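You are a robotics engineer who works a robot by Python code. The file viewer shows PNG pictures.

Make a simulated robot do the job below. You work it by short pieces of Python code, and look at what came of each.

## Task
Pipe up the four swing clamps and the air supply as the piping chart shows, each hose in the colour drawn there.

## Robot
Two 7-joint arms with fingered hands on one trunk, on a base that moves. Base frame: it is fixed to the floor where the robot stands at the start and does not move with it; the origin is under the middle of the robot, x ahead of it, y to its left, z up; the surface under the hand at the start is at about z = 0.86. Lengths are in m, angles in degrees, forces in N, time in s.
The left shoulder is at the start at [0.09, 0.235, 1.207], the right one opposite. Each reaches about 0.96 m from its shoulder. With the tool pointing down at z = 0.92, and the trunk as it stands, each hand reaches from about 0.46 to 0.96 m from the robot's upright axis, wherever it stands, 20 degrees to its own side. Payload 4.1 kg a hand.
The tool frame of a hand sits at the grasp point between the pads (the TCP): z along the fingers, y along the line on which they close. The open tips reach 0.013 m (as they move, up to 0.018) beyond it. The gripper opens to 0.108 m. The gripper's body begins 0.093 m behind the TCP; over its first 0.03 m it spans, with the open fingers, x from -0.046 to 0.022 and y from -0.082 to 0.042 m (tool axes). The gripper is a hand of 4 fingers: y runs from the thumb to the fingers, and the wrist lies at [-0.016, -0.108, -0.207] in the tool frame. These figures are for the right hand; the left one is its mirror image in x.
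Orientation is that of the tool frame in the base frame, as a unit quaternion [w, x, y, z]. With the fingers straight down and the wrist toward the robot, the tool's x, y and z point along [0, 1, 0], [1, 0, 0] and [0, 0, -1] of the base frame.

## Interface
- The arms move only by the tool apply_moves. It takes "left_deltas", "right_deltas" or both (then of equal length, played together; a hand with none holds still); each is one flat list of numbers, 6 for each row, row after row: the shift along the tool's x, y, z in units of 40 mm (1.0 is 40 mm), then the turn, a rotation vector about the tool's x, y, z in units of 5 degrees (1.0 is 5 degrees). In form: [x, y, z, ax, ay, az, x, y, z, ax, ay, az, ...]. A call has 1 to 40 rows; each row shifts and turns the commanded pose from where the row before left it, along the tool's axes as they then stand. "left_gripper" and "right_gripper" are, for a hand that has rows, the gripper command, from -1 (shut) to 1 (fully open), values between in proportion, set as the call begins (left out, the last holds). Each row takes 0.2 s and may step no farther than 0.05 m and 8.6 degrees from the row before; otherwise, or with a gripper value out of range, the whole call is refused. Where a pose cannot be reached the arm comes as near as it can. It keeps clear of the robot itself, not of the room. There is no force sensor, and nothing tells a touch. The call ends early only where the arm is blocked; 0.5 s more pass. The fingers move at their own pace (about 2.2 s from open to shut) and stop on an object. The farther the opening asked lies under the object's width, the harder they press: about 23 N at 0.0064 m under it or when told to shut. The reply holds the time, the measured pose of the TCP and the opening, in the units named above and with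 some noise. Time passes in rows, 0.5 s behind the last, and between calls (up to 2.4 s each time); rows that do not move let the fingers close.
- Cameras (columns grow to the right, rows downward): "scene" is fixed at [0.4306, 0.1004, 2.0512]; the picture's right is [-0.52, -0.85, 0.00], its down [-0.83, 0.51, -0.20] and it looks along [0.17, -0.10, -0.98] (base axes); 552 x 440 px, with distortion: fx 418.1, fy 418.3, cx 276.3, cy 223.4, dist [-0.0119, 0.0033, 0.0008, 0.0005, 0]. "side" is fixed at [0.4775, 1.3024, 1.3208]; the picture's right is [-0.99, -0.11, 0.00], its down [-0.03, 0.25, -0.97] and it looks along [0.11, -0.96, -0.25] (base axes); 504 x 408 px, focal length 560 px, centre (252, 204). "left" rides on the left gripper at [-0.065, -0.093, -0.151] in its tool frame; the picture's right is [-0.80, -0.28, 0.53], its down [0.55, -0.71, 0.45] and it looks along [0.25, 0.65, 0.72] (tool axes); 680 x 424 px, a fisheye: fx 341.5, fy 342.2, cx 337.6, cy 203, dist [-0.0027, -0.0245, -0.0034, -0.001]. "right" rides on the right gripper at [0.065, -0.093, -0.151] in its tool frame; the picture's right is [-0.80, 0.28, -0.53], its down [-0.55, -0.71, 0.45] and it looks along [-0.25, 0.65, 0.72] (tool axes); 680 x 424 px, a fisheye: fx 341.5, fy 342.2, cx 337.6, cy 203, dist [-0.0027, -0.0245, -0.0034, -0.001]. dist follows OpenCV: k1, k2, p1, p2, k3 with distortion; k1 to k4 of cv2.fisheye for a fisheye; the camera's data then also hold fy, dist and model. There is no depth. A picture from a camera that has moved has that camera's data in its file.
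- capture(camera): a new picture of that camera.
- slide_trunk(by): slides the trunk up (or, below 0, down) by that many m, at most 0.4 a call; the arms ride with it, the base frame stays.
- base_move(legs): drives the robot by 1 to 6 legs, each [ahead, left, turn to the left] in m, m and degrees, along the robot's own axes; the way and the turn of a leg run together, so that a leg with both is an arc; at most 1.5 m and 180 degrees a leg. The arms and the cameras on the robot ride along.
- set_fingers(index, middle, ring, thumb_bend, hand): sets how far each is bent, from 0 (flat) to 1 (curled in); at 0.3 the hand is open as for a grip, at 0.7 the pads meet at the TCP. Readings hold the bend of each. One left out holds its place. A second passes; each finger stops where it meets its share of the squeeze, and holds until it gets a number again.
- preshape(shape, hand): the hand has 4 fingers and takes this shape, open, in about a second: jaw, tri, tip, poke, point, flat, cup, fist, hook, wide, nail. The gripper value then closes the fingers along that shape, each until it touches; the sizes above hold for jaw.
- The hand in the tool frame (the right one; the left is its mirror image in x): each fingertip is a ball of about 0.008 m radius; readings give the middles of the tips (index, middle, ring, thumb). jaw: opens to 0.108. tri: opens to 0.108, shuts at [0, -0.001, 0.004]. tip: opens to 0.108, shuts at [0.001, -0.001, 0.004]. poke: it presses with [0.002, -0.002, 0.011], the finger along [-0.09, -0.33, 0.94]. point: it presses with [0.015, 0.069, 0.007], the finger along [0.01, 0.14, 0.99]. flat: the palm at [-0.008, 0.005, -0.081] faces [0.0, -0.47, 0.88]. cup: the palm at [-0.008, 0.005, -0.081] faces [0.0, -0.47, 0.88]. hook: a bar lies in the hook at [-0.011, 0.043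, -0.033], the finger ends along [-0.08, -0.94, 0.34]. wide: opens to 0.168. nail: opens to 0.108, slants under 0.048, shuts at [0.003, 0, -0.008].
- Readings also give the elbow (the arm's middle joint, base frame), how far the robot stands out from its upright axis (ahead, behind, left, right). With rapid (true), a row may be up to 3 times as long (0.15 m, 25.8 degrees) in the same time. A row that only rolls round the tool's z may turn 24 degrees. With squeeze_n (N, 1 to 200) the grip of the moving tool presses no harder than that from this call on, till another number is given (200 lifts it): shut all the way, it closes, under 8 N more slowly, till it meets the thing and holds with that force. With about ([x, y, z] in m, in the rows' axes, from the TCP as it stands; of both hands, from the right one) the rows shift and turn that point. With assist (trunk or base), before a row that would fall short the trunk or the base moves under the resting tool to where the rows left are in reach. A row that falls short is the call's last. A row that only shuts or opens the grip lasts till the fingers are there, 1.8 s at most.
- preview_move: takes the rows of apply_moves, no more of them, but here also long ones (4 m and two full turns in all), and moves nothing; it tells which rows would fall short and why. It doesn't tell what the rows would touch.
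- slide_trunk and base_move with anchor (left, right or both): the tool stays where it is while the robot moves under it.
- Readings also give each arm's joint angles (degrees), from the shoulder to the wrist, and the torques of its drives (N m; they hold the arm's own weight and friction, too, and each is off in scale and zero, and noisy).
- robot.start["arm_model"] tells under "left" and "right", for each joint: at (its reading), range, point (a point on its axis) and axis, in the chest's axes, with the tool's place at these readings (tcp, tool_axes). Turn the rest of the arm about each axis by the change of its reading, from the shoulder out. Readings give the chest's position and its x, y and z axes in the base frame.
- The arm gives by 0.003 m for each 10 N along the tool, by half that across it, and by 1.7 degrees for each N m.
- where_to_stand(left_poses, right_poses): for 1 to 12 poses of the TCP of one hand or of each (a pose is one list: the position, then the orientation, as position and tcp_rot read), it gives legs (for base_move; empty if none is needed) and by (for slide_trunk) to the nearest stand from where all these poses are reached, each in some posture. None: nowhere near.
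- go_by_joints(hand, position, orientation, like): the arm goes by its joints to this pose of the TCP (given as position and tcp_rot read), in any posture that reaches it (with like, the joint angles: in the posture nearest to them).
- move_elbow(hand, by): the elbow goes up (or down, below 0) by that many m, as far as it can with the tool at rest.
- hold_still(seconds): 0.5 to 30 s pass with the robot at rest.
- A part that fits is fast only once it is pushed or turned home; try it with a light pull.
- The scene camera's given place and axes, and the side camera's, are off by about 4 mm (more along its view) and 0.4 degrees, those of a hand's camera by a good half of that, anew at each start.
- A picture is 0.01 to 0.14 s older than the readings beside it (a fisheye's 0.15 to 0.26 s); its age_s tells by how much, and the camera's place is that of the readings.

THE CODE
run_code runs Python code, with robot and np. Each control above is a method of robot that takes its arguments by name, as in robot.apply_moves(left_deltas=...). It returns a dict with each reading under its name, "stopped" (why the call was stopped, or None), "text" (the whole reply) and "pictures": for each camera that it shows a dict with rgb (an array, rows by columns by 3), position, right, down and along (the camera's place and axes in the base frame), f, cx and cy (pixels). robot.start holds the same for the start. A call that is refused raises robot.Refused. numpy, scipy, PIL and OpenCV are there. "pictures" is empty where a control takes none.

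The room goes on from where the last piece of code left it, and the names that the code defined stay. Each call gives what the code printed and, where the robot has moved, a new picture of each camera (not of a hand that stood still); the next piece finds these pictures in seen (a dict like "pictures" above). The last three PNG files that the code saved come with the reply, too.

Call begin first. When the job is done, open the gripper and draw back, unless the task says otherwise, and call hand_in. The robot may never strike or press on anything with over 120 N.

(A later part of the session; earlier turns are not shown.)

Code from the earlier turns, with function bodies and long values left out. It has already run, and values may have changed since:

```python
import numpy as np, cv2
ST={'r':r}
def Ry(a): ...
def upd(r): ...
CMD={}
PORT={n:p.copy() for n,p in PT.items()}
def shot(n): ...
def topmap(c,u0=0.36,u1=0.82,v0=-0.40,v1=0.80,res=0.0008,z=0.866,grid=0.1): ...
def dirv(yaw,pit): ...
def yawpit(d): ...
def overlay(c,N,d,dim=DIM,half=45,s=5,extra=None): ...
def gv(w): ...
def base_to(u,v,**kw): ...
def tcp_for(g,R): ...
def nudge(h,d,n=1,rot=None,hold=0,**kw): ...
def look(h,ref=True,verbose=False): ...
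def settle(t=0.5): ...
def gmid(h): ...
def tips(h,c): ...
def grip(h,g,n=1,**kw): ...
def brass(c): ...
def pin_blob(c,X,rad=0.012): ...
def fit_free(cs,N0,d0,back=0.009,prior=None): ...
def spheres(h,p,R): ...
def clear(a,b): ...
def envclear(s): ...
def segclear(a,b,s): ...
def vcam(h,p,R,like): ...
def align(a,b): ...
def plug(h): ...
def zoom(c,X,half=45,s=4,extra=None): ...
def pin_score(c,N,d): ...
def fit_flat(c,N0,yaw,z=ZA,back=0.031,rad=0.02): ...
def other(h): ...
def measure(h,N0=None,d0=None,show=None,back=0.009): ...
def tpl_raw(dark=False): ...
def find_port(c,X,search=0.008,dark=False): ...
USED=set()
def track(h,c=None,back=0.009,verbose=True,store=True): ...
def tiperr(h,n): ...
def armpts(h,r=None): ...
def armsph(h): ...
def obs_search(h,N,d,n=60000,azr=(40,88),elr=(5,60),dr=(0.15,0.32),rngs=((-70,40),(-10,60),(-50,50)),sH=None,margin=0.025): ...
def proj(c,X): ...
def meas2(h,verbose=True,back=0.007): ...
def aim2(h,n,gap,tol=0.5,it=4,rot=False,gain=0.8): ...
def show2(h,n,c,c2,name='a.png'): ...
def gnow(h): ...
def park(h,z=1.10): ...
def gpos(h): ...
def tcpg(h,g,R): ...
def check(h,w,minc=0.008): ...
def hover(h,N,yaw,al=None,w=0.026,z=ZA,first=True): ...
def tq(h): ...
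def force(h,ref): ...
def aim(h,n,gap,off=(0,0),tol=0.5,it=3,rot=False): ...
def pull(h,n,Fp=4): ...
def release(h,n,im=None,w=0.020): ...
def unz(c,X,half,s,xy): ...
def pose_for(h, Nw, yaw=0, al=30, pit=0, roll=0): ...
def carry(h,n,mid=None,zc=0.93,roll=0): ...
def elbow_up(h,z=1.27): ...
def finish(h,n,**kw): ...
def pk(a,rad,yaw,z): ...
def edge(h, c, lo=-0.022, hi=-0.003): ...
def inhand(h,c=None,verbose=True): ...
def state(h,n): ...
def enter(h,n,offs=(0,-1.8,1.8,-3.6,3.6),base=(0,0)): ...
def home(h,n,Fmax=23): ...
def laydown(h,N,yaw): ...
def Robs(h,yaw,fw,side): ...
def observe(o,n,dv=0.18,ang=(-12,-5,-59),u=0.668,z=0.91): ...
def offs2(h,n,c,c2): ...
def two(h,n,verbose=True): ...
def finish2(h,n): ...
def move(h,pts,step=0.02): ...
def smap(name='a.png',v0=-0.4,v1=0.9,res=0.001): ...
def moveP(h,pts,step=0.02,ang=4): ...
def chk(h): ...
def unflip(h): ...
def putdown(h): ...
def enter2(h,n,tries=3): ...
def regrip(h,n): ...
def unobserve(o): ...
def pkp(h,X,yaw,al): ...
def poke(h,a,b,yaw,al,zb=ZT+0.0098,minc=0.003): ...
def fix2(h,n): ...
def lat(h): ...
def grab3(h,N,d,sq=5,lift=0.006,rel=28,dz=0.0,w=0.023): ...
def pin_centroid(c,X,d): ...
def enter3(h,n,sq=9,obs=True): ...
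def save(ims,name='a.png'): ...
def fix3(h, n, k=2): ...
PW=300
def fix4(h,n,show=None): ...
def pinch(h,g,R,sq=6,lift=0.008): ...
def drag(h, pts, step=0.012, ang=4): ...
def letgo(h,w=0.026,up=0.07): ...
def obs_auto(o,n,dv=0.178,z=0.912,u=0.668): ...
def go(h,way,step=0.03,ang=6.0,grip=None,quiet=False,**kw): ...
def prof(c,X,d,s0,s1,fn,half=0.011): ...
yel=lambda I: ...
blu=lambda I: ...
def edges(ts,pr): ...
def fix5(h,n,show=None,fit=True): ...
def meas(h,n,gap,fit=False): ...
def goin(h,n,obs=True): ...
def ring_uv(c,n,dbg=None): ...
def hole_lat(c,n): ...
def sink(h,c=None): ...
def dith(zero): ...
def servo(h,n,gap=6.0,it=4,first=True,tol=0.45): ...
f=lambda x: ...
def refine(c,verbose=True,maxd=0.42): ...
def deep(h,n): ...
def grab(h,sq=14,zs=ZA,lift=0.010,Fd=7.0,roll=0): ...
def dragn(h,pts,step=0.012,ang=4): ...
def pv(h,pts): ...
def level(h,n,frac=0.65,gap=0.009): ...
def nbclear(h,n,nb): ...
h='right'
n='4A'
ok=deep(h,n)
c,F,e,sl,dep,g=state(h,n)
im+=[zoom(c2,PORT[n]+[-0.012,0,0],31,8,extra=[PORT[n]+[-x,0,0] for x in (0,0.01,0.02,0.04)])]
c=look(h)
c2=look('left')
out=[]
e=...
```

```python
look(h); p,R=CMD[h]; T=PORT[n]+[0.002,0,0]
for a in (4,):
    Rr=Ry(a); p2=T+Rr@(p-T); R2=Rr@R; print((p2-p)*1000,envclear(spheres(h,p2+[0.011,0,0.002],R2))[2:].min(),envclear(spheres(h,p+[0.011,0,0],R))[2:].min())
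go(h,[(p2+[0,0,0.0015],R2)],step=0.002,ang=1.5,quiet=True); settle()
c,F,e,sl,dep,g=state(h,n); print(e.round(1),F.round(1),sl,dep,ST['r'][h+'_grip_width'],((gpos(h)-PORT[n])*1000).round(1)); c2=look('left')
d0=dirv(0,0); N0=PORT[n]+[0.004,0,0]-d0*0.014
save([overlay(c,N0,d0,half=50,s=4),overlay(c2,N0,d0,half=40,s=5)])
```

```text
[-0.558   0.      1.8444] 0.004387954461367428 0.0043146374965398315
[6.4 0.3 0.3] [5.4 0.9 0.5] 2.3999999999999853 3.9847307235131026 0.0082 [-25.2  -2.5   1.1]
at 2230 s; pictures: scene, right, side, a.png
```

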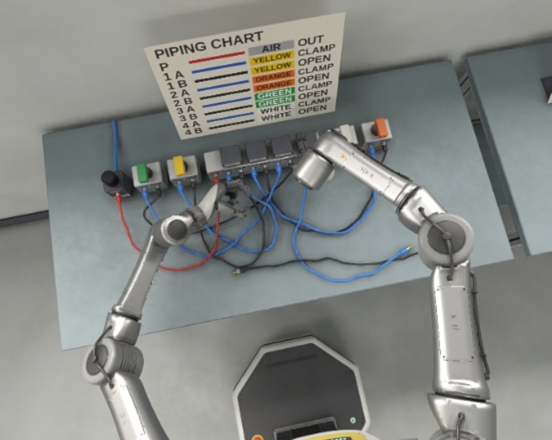

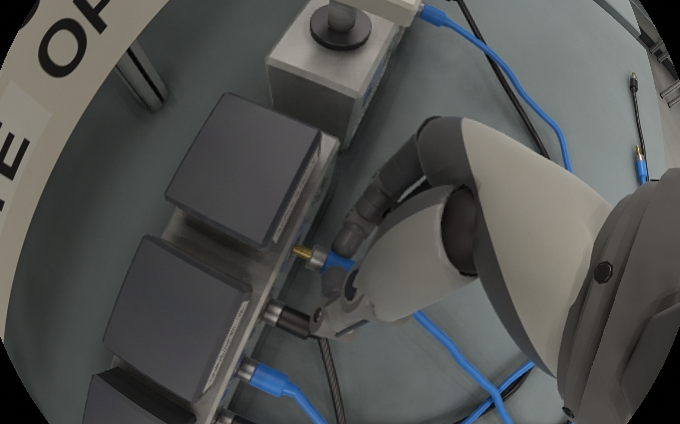

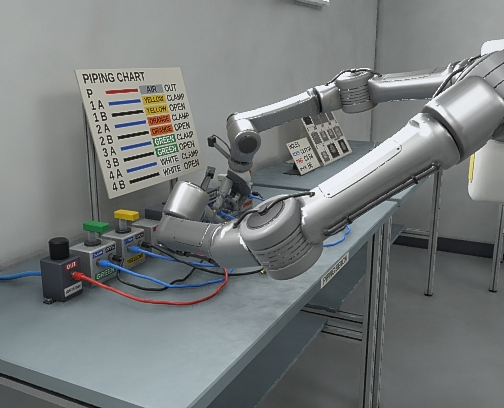

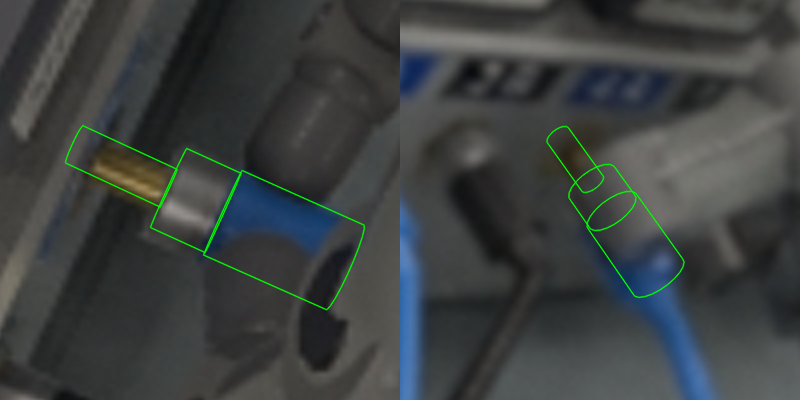

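```python
nudge(h,[0,0,0.0015]); settle(); c,F,e,sl,dep,g=state(h,n); print(e.round(1),F.round(1),round(sl,1),round(dep,1))
for k in range(3):
    nudge(h,[0.0016,0,0],n=2); settle(); c,F,e,sl,dep,g=state(h,n); print(e.round(1),F.round(1),round(sl,1),round(dep,1),ST['r'][h+'_grip_width'])
    if F[0]>10.5 or sl>3.6 or dep>6.5: break
c2=look('left'); N0=PORT[n]+[dep/1000,0,0]-d0*0.014
save([overlay(c,N0,d0,half=50,s=4),overlay(c2,N0,d0,half=40,s=5)])
```

```text
[6.4 0.9 1.6] [3.6 0.3 1.4] 2.0 4.4
[ 8.4 -0.2  2.2] [ 7.3 -0.2  0.1] 2.8 5.6 0.0082
[10.4 -0.7  2.6] [6.  0.5 0.7] 2.6 7.8 0.0081
at 2234 s; pictures: scene, side, a.png
```

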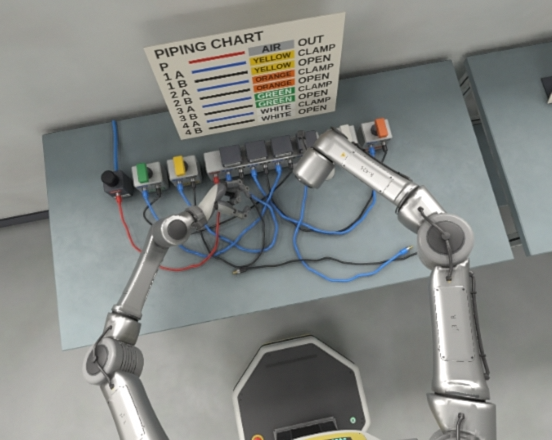

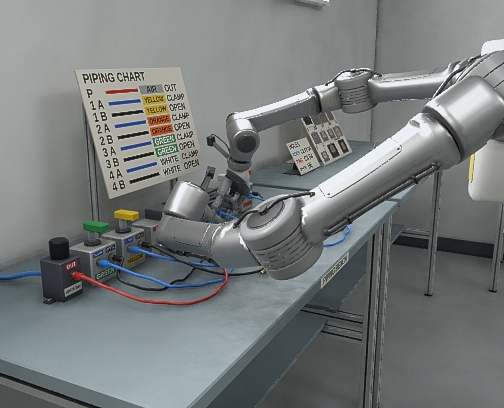

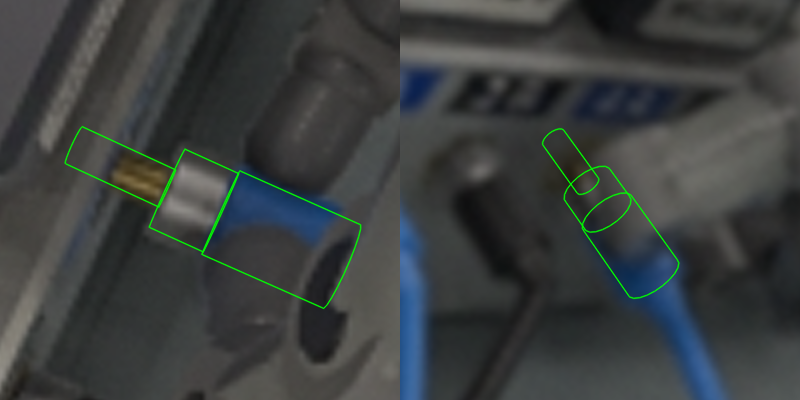

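```python
ok=regrip(h,n) and finish2(h,n); print(ok,USED)
```

```text
half [10.4 -0.7  2.6] F [6.  0.5 0.7] slip 2.6 depth 7.8 w 0.0081
regrip g [-16.9  -0.2  -0. ] depth 6.1 F [ 0.1 -0.4 -0.1] w 0.0092
 push 0 [ 7.3  1.4 -0. ] F [ 5.6  0.9 -0.9] slip 0.4 depth 6.9 1.39 w 0.0097
 push 1 [ 7.7  0.  -0. ] F [11.7  1.  -1.2] slip 1.0 depth 6.7 1.4 w 0.0102
 push 2 [ 9.5 -0.4 -1.1] F [13.1  1.5  0.3] slip 1.0 depth 8.5 1.42 w 0.0102
 push 3 [10.  -0.4 -0.9] F [15.   1.7 -0. ] slip 1.2 depth 8.8 1.37 w 0.0101
 push 4 [14.2  0.5 -0.2] F [11.7  1.4 -1.3] slip 1.2 depth 13.0 1.29 w 0.0098
 push 5 [14.6  0.3  1.4] F [13.6  1.9 -1.3] slip 1.2 depth 13.4 1.25 w 0.0097
 push 6 [15.5 -0.6 -0.4] F [18.4  2.7 -0.9] slip 1.8 depth 13.7 1.19 w 0.01
 pull [13.3  1.   1.8] F [-4.2  1.8 -0.1]
DONE 4A
True {'P', 'YO', '2A', 'OC', '3A', 'GC', 'GO', '1B', '4A', 'AIR', '2B', '1A', 'OO', '3B', 'YC'}
at 2263 s; pictures: scene, right, side, c.png, a.png, b.png
```

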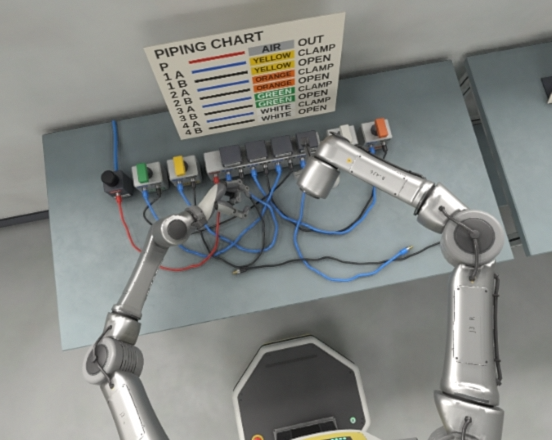

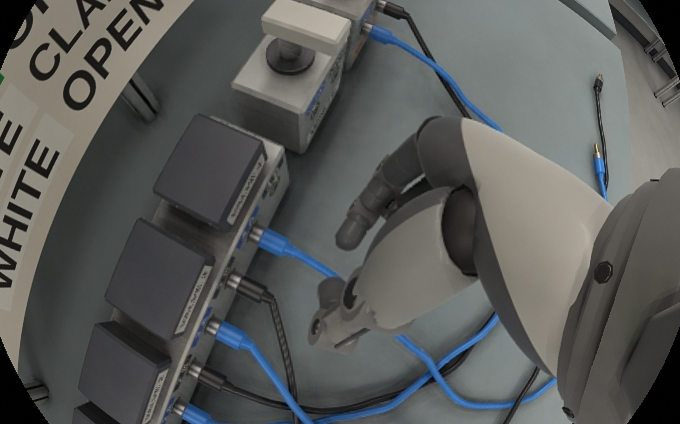

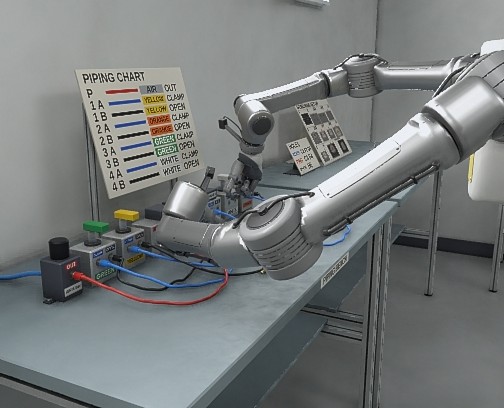

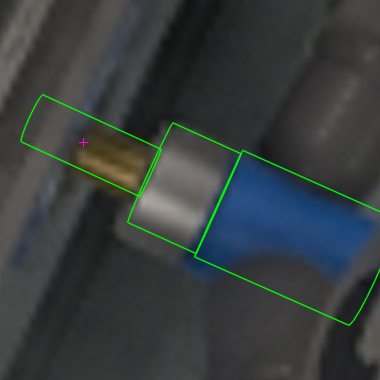

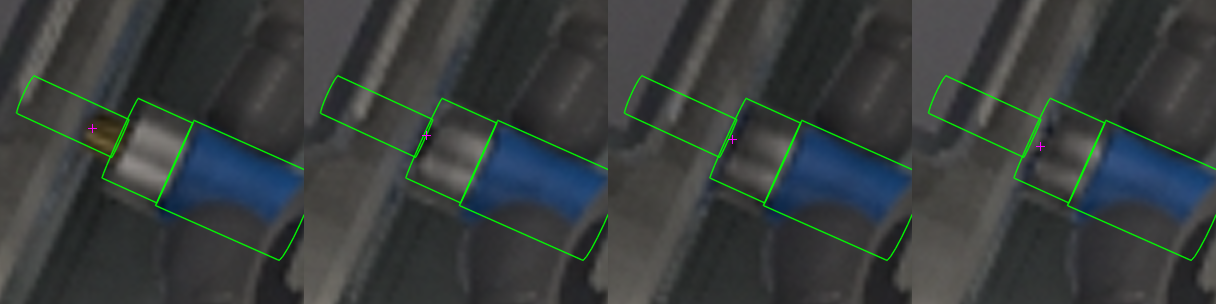

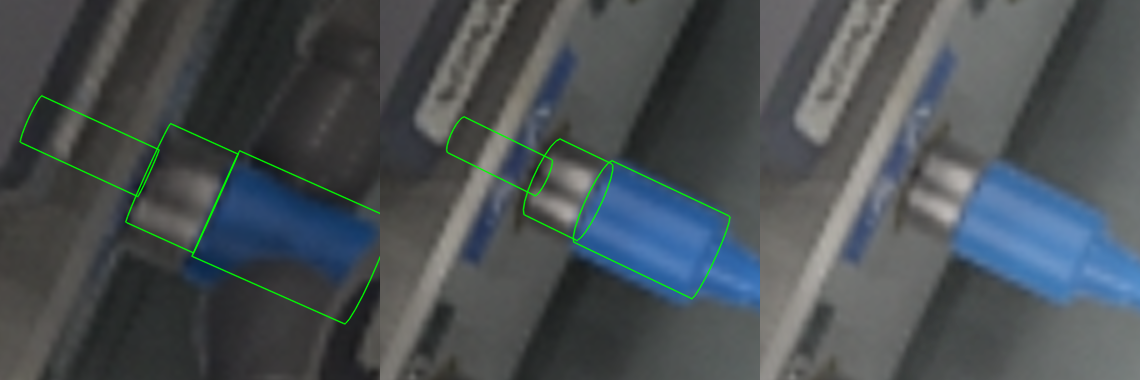

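```python
unobserve('left'); park('right'); unflip('right'); unflip('left'); elbow_up('right'); elbow_up('left'); smap()
c=look('right'); cl=look('left')
save([topmap(cl,0.36,0.62,0.10,0.56,0.0007,z=0.867,grid=0.05),topmap(c,0.36,0.62,-0.36,0.10,0.0007,z=0.867,grid=0.05)],'b.png')
```

```text
parked left [0.518 0.526 1.099] [0.206 0.807 1.338] [69.3, 86.3, -60.2, 118.7, -109.8, 65.7, -124.7]
parked right [ 0.515 -0.076  1.097] [ 0.204 -0.338  1.404] [96.8, 88.4, -95.2, 119.0, -108.5, 54.5, -119.5]
at 2271 s; pictures: scene, right, left, side, a.png, b.png
```

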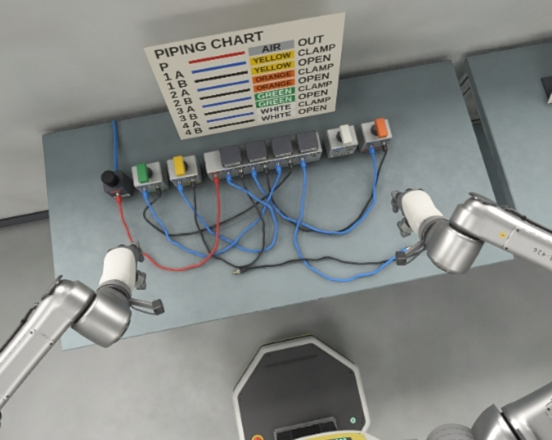

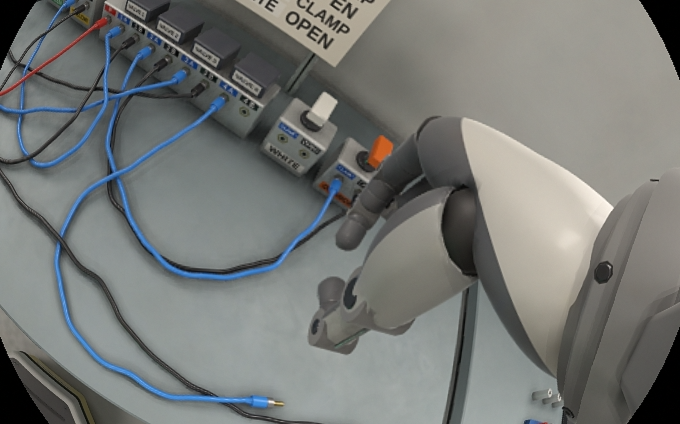

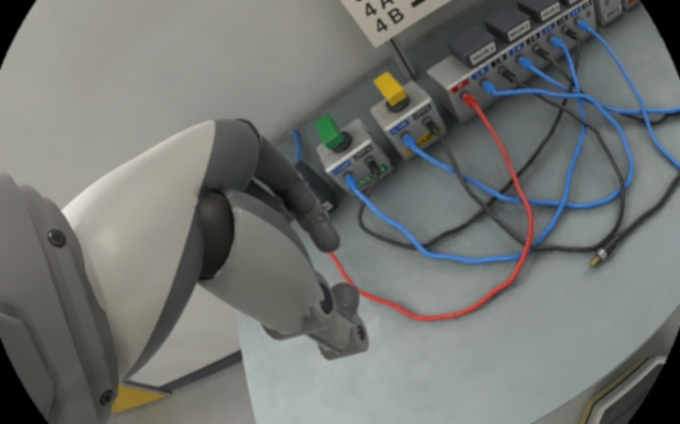

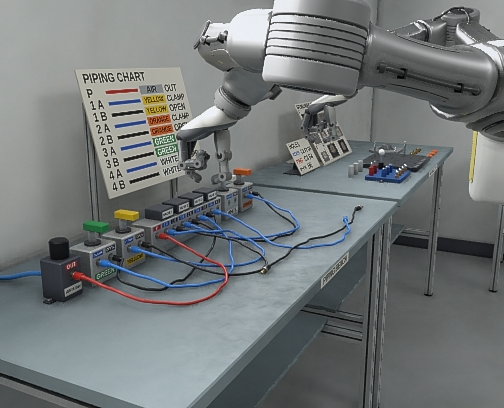

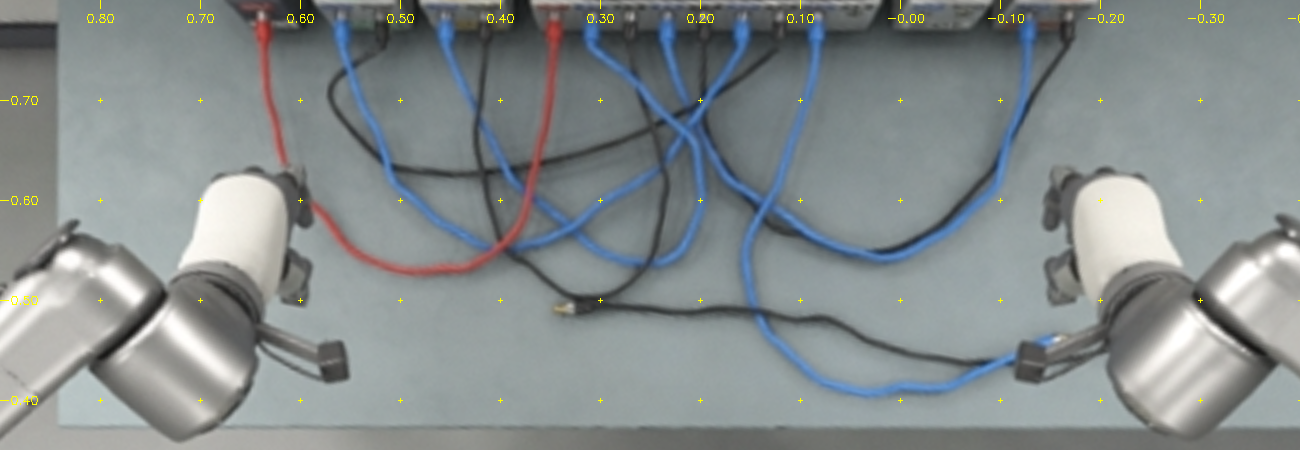

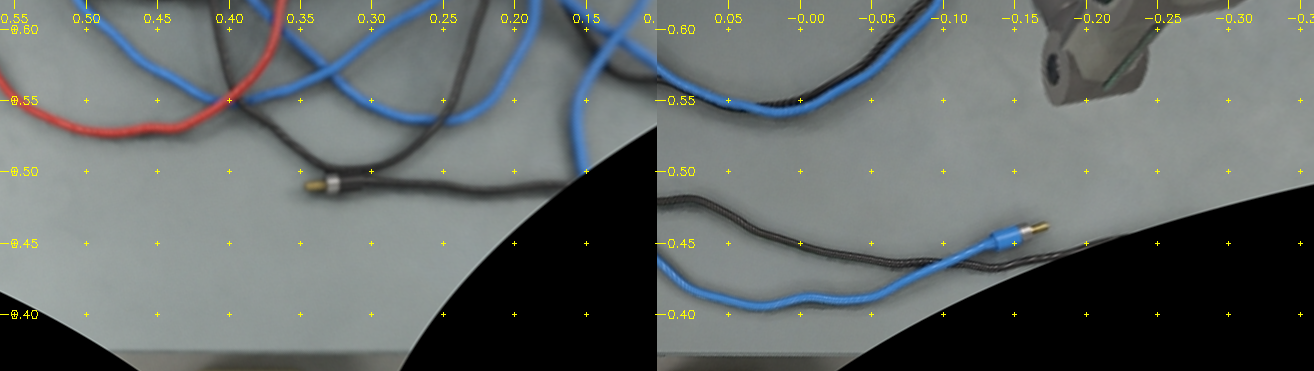

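```python
look('left',False); p,R=CMD['left']; go('left',[(p+[-0.02,0.12,0.02],R)],step=0.04,quiet=True)
base_to(-0.09,0.19)
h='right'; upd(robot.preshape(shape='poke',hand=h)); look(h,False)
poke(h,[0.505,0.222],[0.462,0.262],90,10)
look(h,False); go(h,[pkp(h,[0.46,0.17,0.99],90,10)],step=0.035,quiet=True); settle(); c=look(h)
save([topmap(c,0.38,0.60,0.05,0.50,0.0005,z=0.866,grid=0.05)],'b.png')
```

```text
base [-0.086  0.19   0.3  ]
[0.5063 0.224  0.8746]
at 2290 s; pictures: scene, right, left, side, b.png
```

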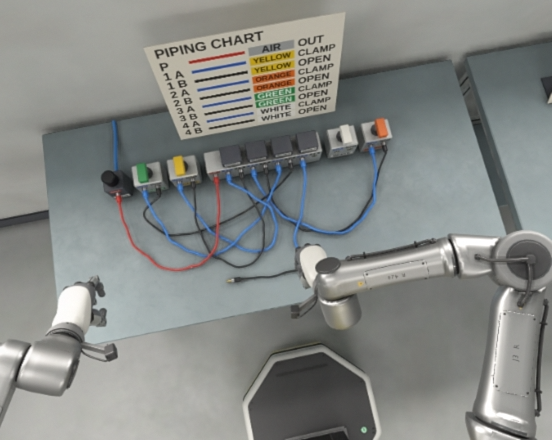

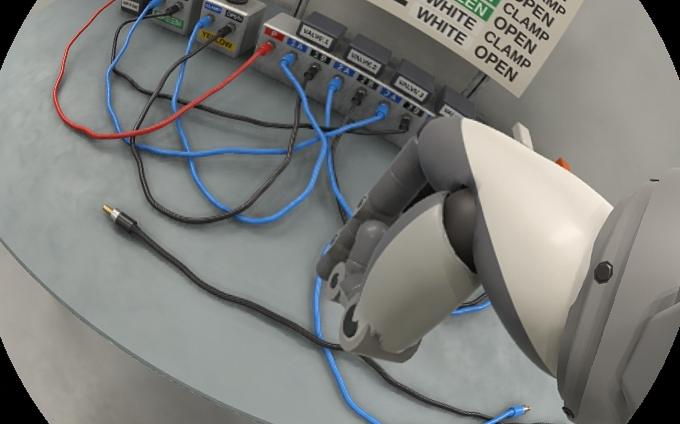

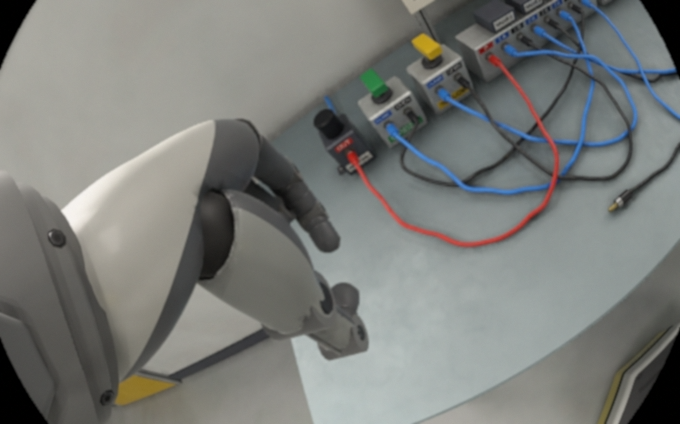

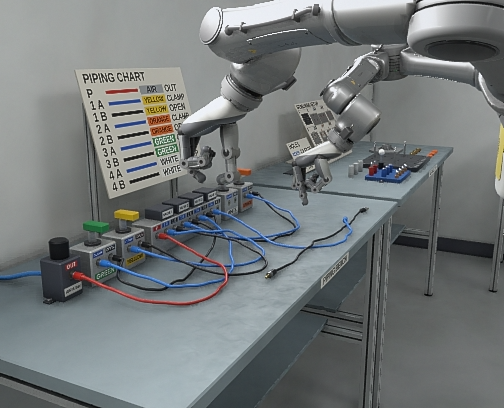

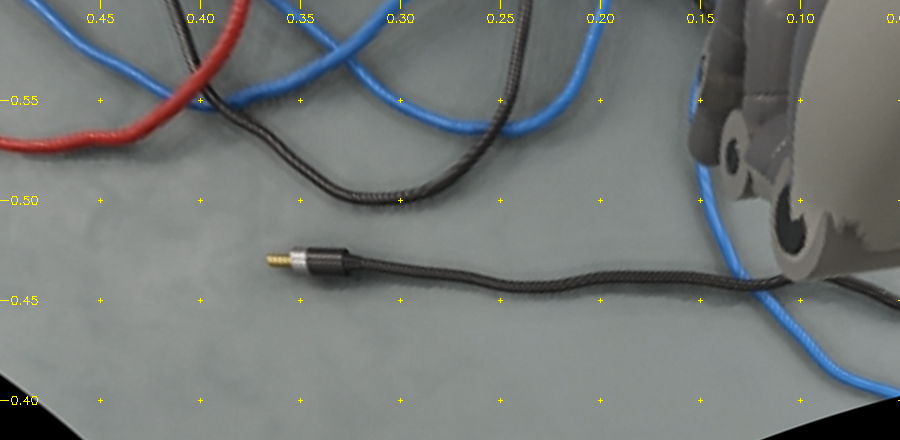

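```python
p,R=CMD[h]; go(h,[(p+[0,0,0.03],R)],quiet=True); upd(robot.preshape(shape='nail',hand=h)); look(h,False); grip(h,gv(0.022),3)
hover(h,[0.469,0.354],89,al=30,w=0.021)
```

```text
far fit [0.4686 0.3521 0.8672] 88.1 0.63
near fit [0.469  0.3531 0.8672] 88.7 0.68 elbow [ 0.37  -0.092  1.173] [72.1, 24.3, -85.3, 99.0, -153.6, 59.2, -59.5]
at 2300 s; pictures: scene, right, side, a.png
```

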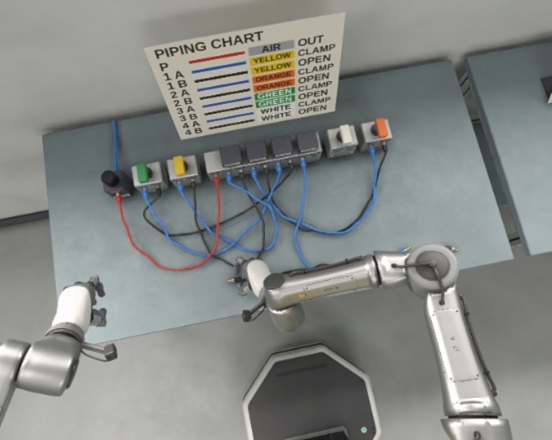

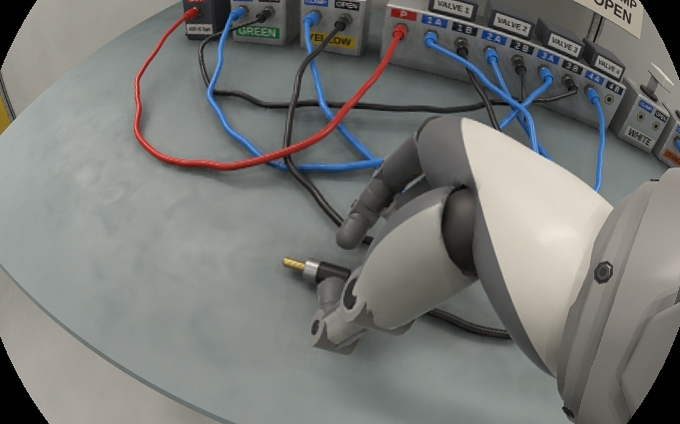

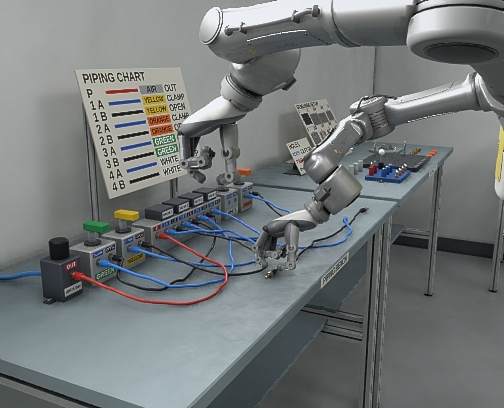

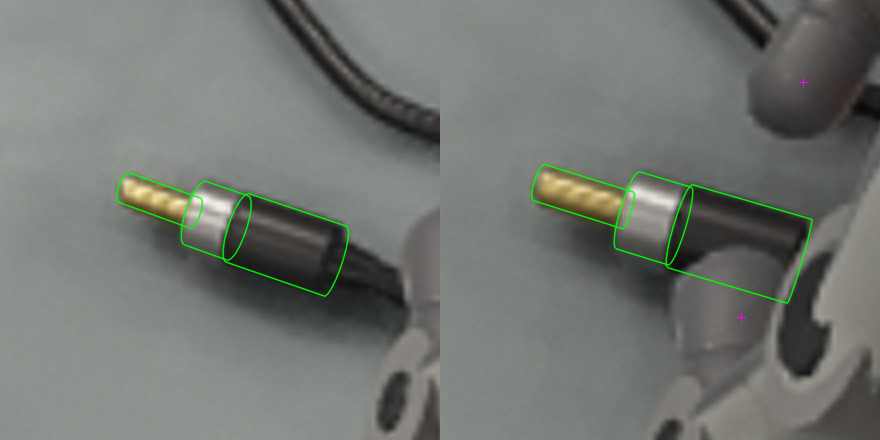

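```python
q=grab(h,sq=14); s,_=sink(h); n='4B'
if q>0.45 and s>-6:
    move(h,[[0.49,0.355,0.905,86],[0.555,0.32,0.94,65]]); base_to(-0.04,0.19); elbow_up(h,1.25)
    carry(h,n,mid=[[0.66,0.21,0.955,35],[0.695,0.09,0.95,10]],zc=0.935,roll=25); sink(h); print(nbclear(h,n,'4A'))
```

```text
down [3.  0.1 2.4] F [ 1.6  1.7 -9.3]
shut w 0.0122 [2.5 0.4 1.9]
inhand ahead,y,up mm [18.4 -0.7 -0.1] yaw,pit [1.5 0.1] iou 0.65 w 0.0101 edge [-7.4  0.9]
  sink -2.2 mm, w 0.0101, tips [[3.6, 11.4, -8.5], [1.6, -13.1, -9.2]] iou 0.64
  sink -2.2 mm, w 0.0101, tips [[3.6, 11.4, -8.5], [1.6, -13.1, -9.2]] iou 0.69
at [0.556 0.32  0.939] w 0.01 [ 0.38  -0.08   1.203] [76.1, 23.9, -79.1, 92.8, -148.3, 72.9, -51.8]
base [-0.04   0.189  0.2  ]
elbow [ 0.431 -0.063  1.243] [83.1, 23.4, -88.0, 91.8, -144.3, 68.5, -44.2]
right ['4B', 'WC', 'WO'] shift mm [-0.3 -1.1 -1.1] deg [ 0.01  0.01 -0.05] res 0.13
inhand ahead,y,up mm [18.4 -1.6 -0.2] yaw,pit [1.6 0.1] iou 0.74 w 0.0077 edge [-7.6  1. ]
tip [-12.8  -0.3  -1.8] [ 0.405 -0.174  1.203] [70.9, 37.2, -75.0, 70.0, -126.9, 73.9, -21.9]
  sink -2.4 mm, w 0.0077, tips [[1.5, 11.2, -6.8], [1.2, -13.3, -8.8]] iou 0.74
0.0025
at 2323 s; pictures: scene, right, left, side, b.png, c.png
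```

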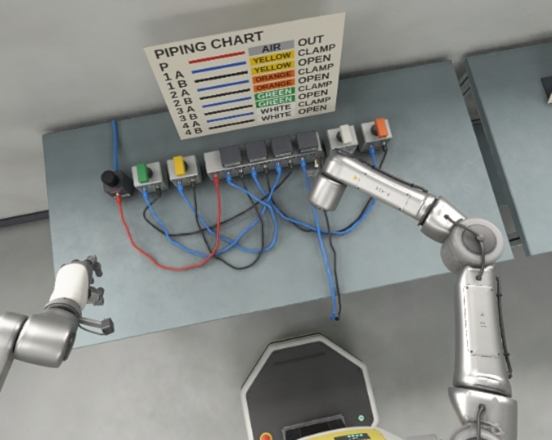

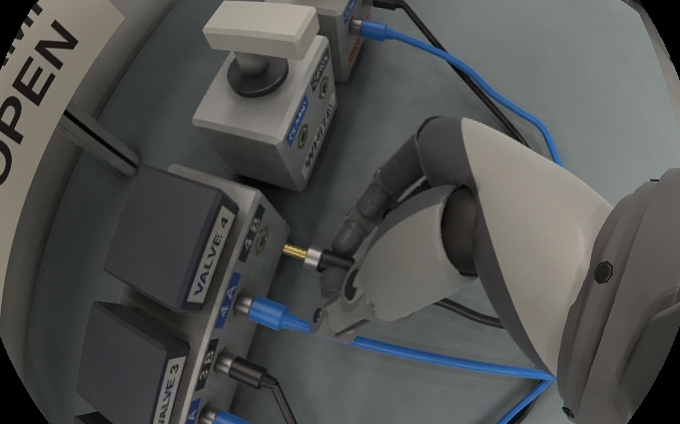

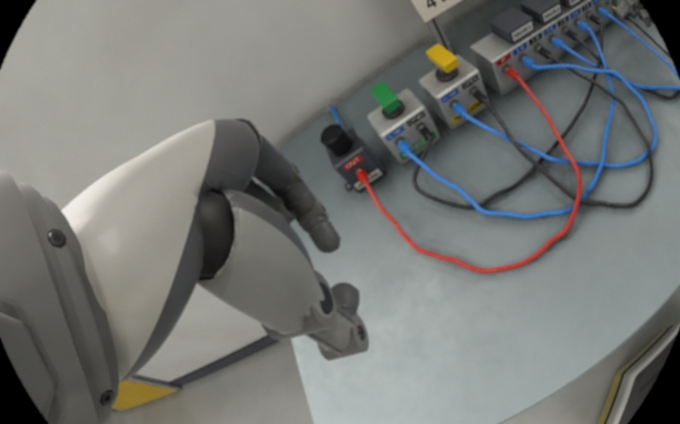

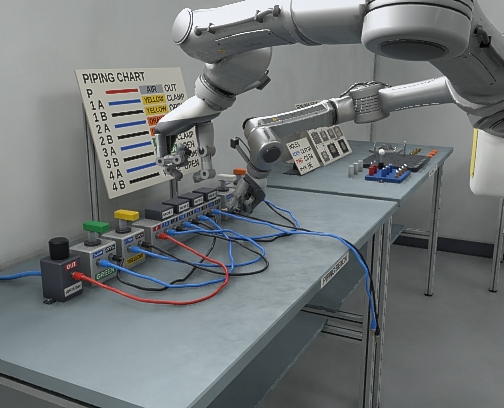

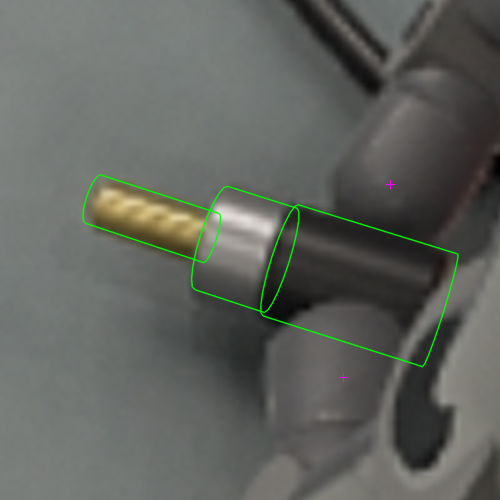

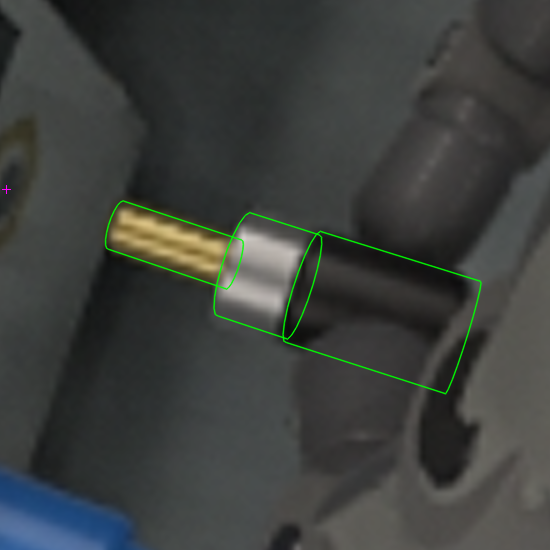

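```python
aim(h,n,0.010,rot=True,it=1); obs_auto(other(h),n,z=0.935,u=0.66,dv=0.17); fix2(h,n); e=servo(h,n,gap=6.5,it=4); print(e,np.round(yawpit(plug(h)[1]),1))
```

```text
aim 1 [-9.8 -0.7  0.2] [-0.1  0.2]
observer (-12, -5, -59) 0.129 [0.318 0.597 1.057] [44.2, 35.7, -48.7, 66.1, -67.6, 35.5, -171.6]
inhand ahead,y,up mm [18.4 -1.7 -0.3] yaw,pit [1.8 0.1] iou 0.73 w 0.0077 edge [-7.6  1. ]
 fix2 along ray mm 0.9 two [-1.7 -0.8] q 0.73 0.38
 fix2 along ray mm 0.1 two [-1.7 -0.9] q 0.73 0.38
 fix5 tip [-10.   -1.9  -1.1] dir [-1.  -2.2] prof [-0.1 -0.2] 6.3/0.53 8.2/0.40 w 0.0077
   hole [(-0.29, 0.49), (-0.05, 0.42)] e [-3.5 -2.2 -1.3] lat [2.09 0.06]
  sink -2.3 mm, w 0.0077, tips [[1.5, 11.2, -6.8], [1.2, -13.3, -8.8]] iou 0.71
 fix5 tip [-6.1  1.4  0.1] dir [-1.  -2.2] prof [0.  0.5] 6.2/0.54 7.8/0.41 w 0.0077
   hole [(-0.07, 0.47), (0.25, 0.49)] e [ 0.4  1.3 -0.3] lat [-1.28 -0.89]
  sink -2.4 mm, w 0.0077, tips [[1.5, 11.2, -6.8], [1.2, -13.3, -8.8]] iou 0.69
 fix5 tip [-6.2  0.1  0. ] dir [-1.1 -2.3] prof [0.  0.1] 6.2/0.54 7.8/0.41 w 0.0081
   hole [(-0.13, 0.46), (0.06, 0.47)] e [ 0.3 -0.  -0.1] lat [-0.  -0.1]
  sink -2.6 mm, w 0.0081, tips [[1.5, 11.2, -6.8], [1.2, -13.3, -8.8]] iou 0.69
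0.12842991570344944 [-1.1 -2.3]
at 2334 s; pictures: scene, right, left, side, e.png
```

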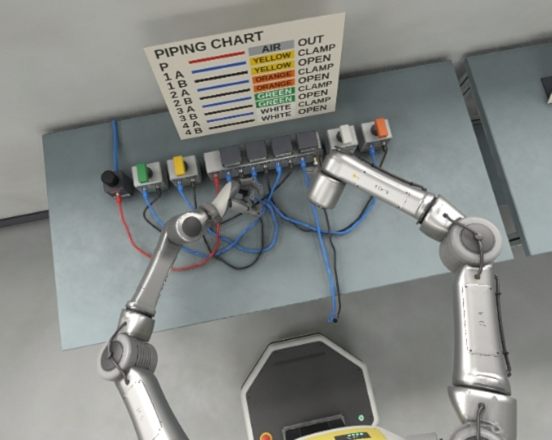

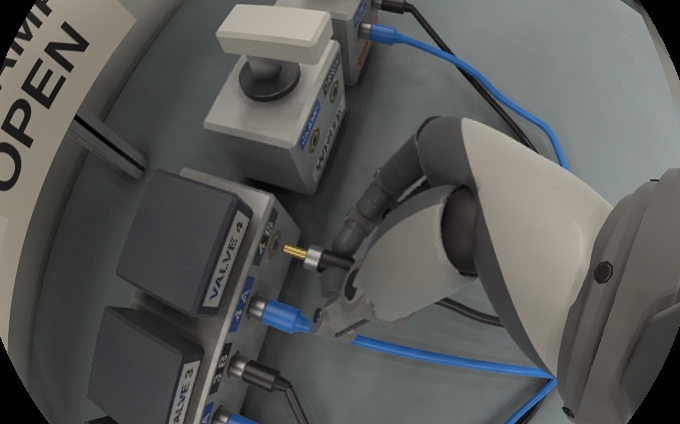

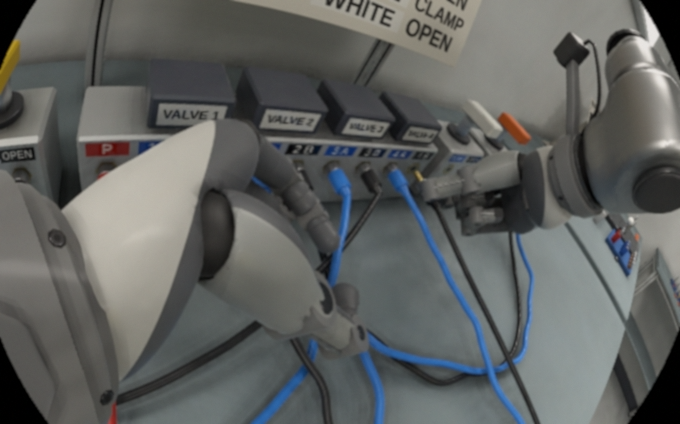

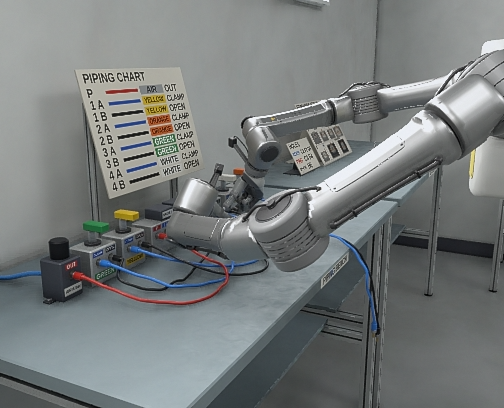

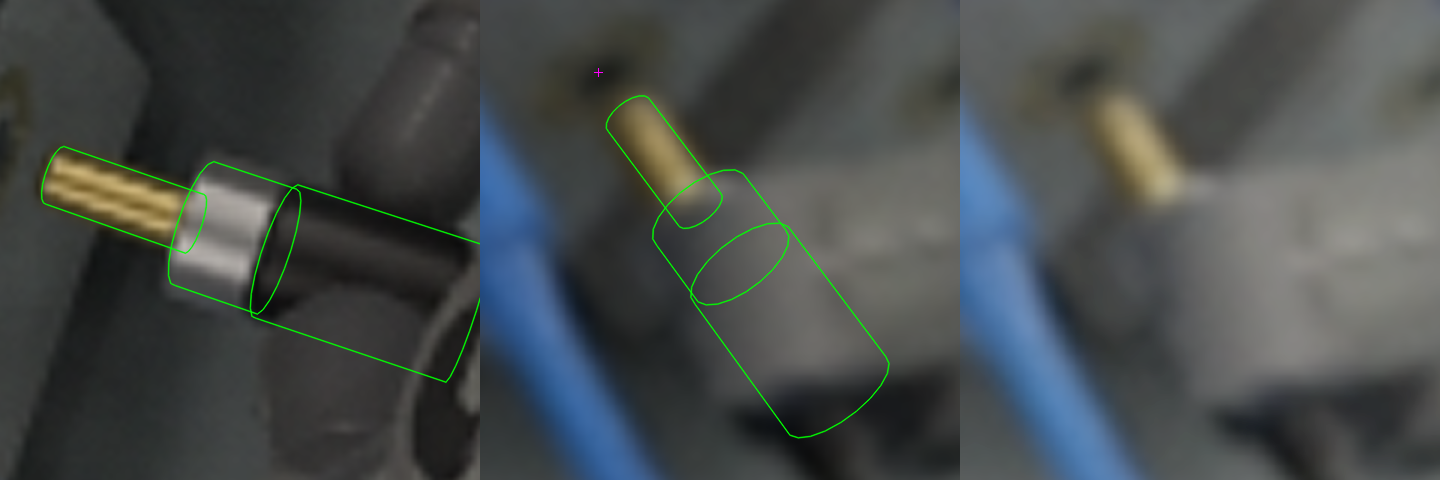

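```python
ok=goin(h,n); print(ok)
```

```text
in [1.  0.1 0.7] F [ 0.1  0.4 -0.1] slip 0.2 depth 0.8 w 0.0094
  in [1.9 0.5 0.5] F [0.8 0.4 0.3] slip 0.2 depth 1.7 w 0.0078
  in [ 3.2 -0.4  2. ] F [2.7 1.2 1. ] slip 0.0 depth 3.2 w 0.009
True
at 2339 s; pictures: scene, right, side, c.png
```

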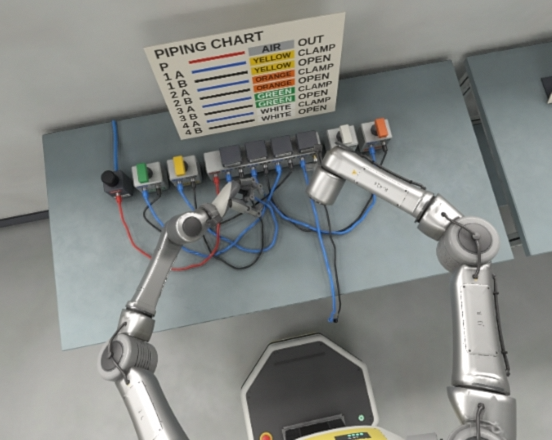

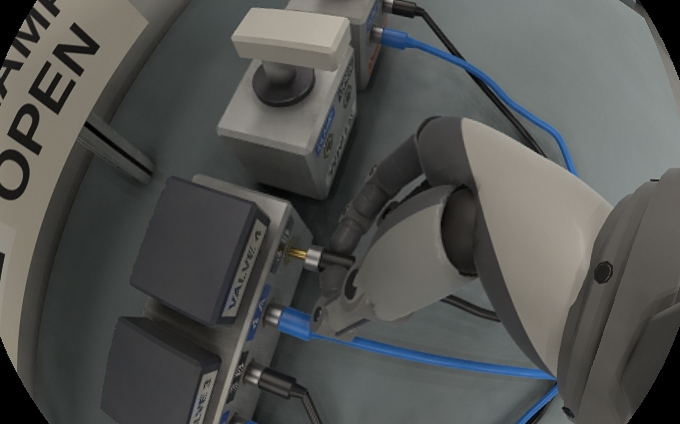

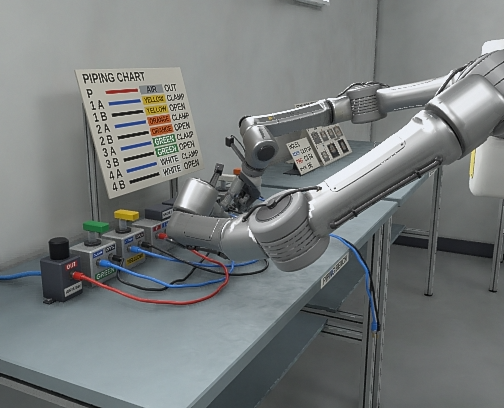

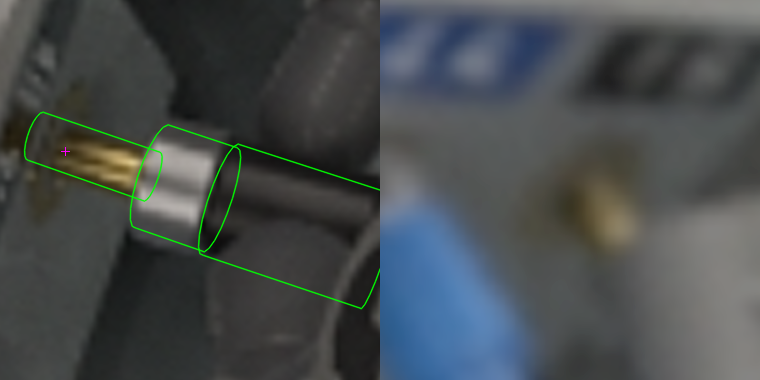

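```python
ok=deep(h,n); print(ok,USED)
```

```text
in [3.5 0.  1.8] F [3.7 1.9 0.7] slip 0.0 depth 3.5 w 0.0093
  in [5.6 1.1 0.5] F [ 4.2  2.1 -0.1] slip 0.4 depth 5.2 w 0.0081
  in [7.  1.1 1.3] F [ 7.2  2.1 -1.8] slip 0.8 depth 6.2 w 0.0092
  in [8.  1.1 1.6] F [ 8.7  2.2 -0.6] slip 1.0 depth 7.0 w 0.0099
  half [8.  1.1 1.6] F [ 8.7  2.2 -0.6] slip 1.0 depth 7.0 w 0.0099
regrip g [-20.   -0.7  -1.5] depth 7.9 F [ 1.3 -0.2  1.2] w 0.0099
 push 0 [ 9.  -0.   0.9] F [ 7.2 -0.3  1. ] slip 0.6 depth 8.4 0.91 w 0.0101
 push 1 [10.2  0.6  1.6] F [11.  -0.   1.2] slip 0.8 depth 9.4 0.89 w 0.0101
 push 2 [11.2  0.7  0.5] F [13.5  0.5  1.4] slip 1.0 depth 10.2 0.94 w 0.0103
 push 3 [14.9  0.7  1. ] F [10.2 -0.2  0.6] slip 0.8 depth 14.1 0.8 w 0.0103
 push 4 [15.4  0.8  1.1] F [15.3  0.   0.7] slip 1.4 depth 14.0 0.82 w 0.0104
 push 5 [16.  1.  1.] F [20.2 -0.9  0.8] slip 1.8 depth 14.2 0.84 w 0.0113
 pull [13.6  0.6  1.8] F [-4.4 -0.8  0.2]
DONE 4B
True {'4B', 'P', 'YO', '2A', 'OC', '3A', 'GC', 'GO', '1B', '4A', 'AIR', '2B', '1A', 'OO', '3B', 'YC'}
at 2374 s; pictures: scene, right, side, c.png, a.png, b.png
```

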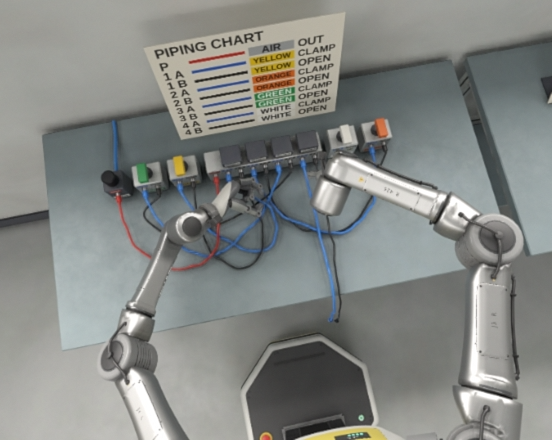

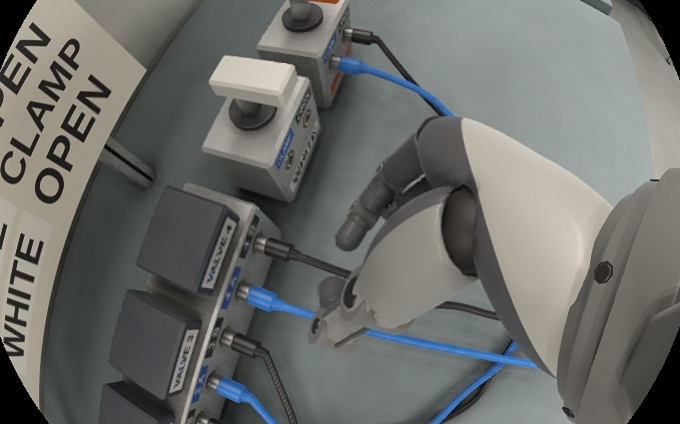

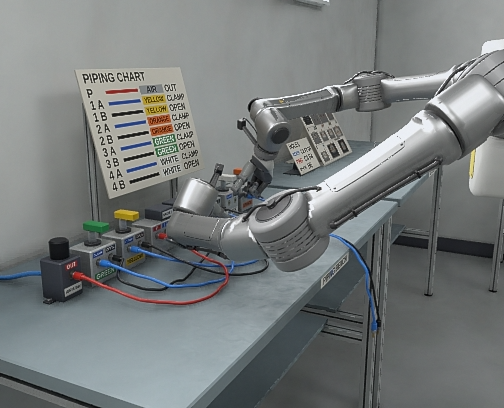

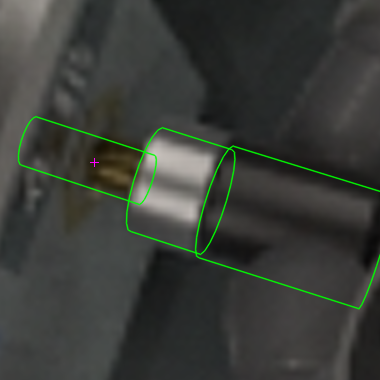

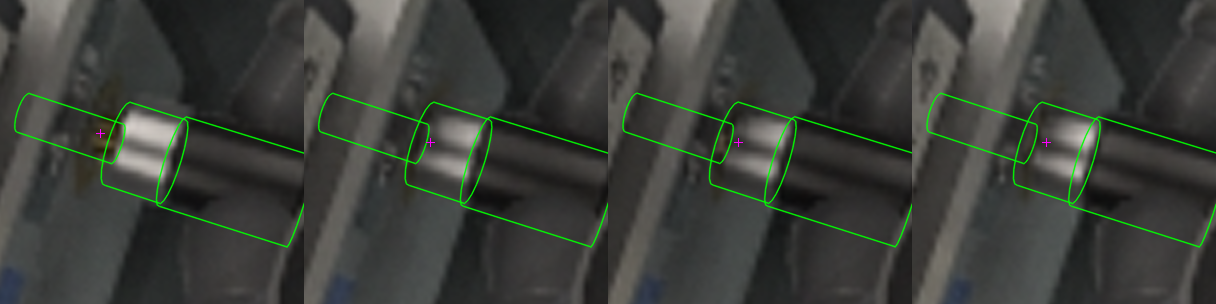

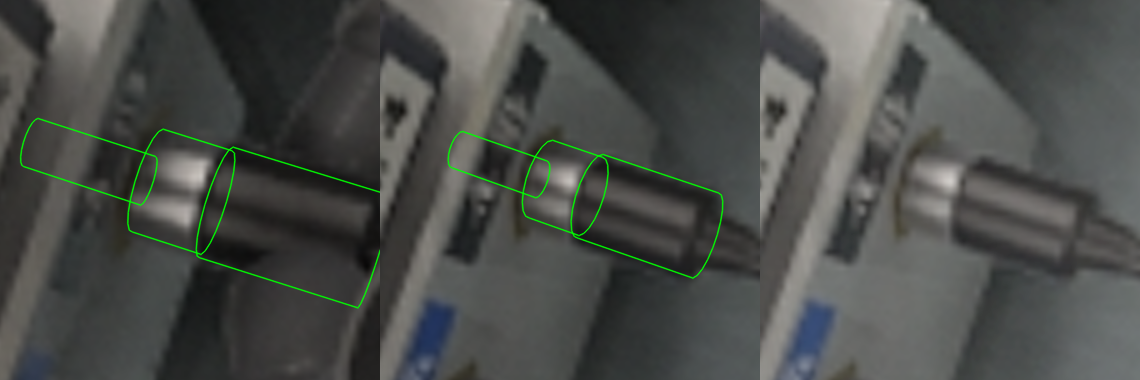

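```python
unobserve('left'); park('right'); unflip('right'); unflip('left'); elbow_up('right'); elbow_up('left')
base_to(-0.28,0.0)
cs=shot('scene'); cd=shot('side'); G=np.array([0.30,0.08,0.67])
save([zoom(cs,G+[0.02,0,0.08],half=40,s=7,extra=[G]),zoom(cd,G+[0.02,0,0.08],half=56,s=5,extra=[G])])
```

```text
parked left [0.522 0.492 1.101] [0.207 0.771 1.35 ] [72.0, 86.3, -64.0, 118.5, -110.4, 64.5, -123.6]
parked right [ 0.519 -0.114  1.103] [ 0.2   -0.384  1.383] [86.3, 89.3, -81.5, 118.2, -107.2, 58.3, -123.5]
base [-0.287  0.009 -0.1  ]
at 2384 s; pictures: scene, right, left, side, a.png
```

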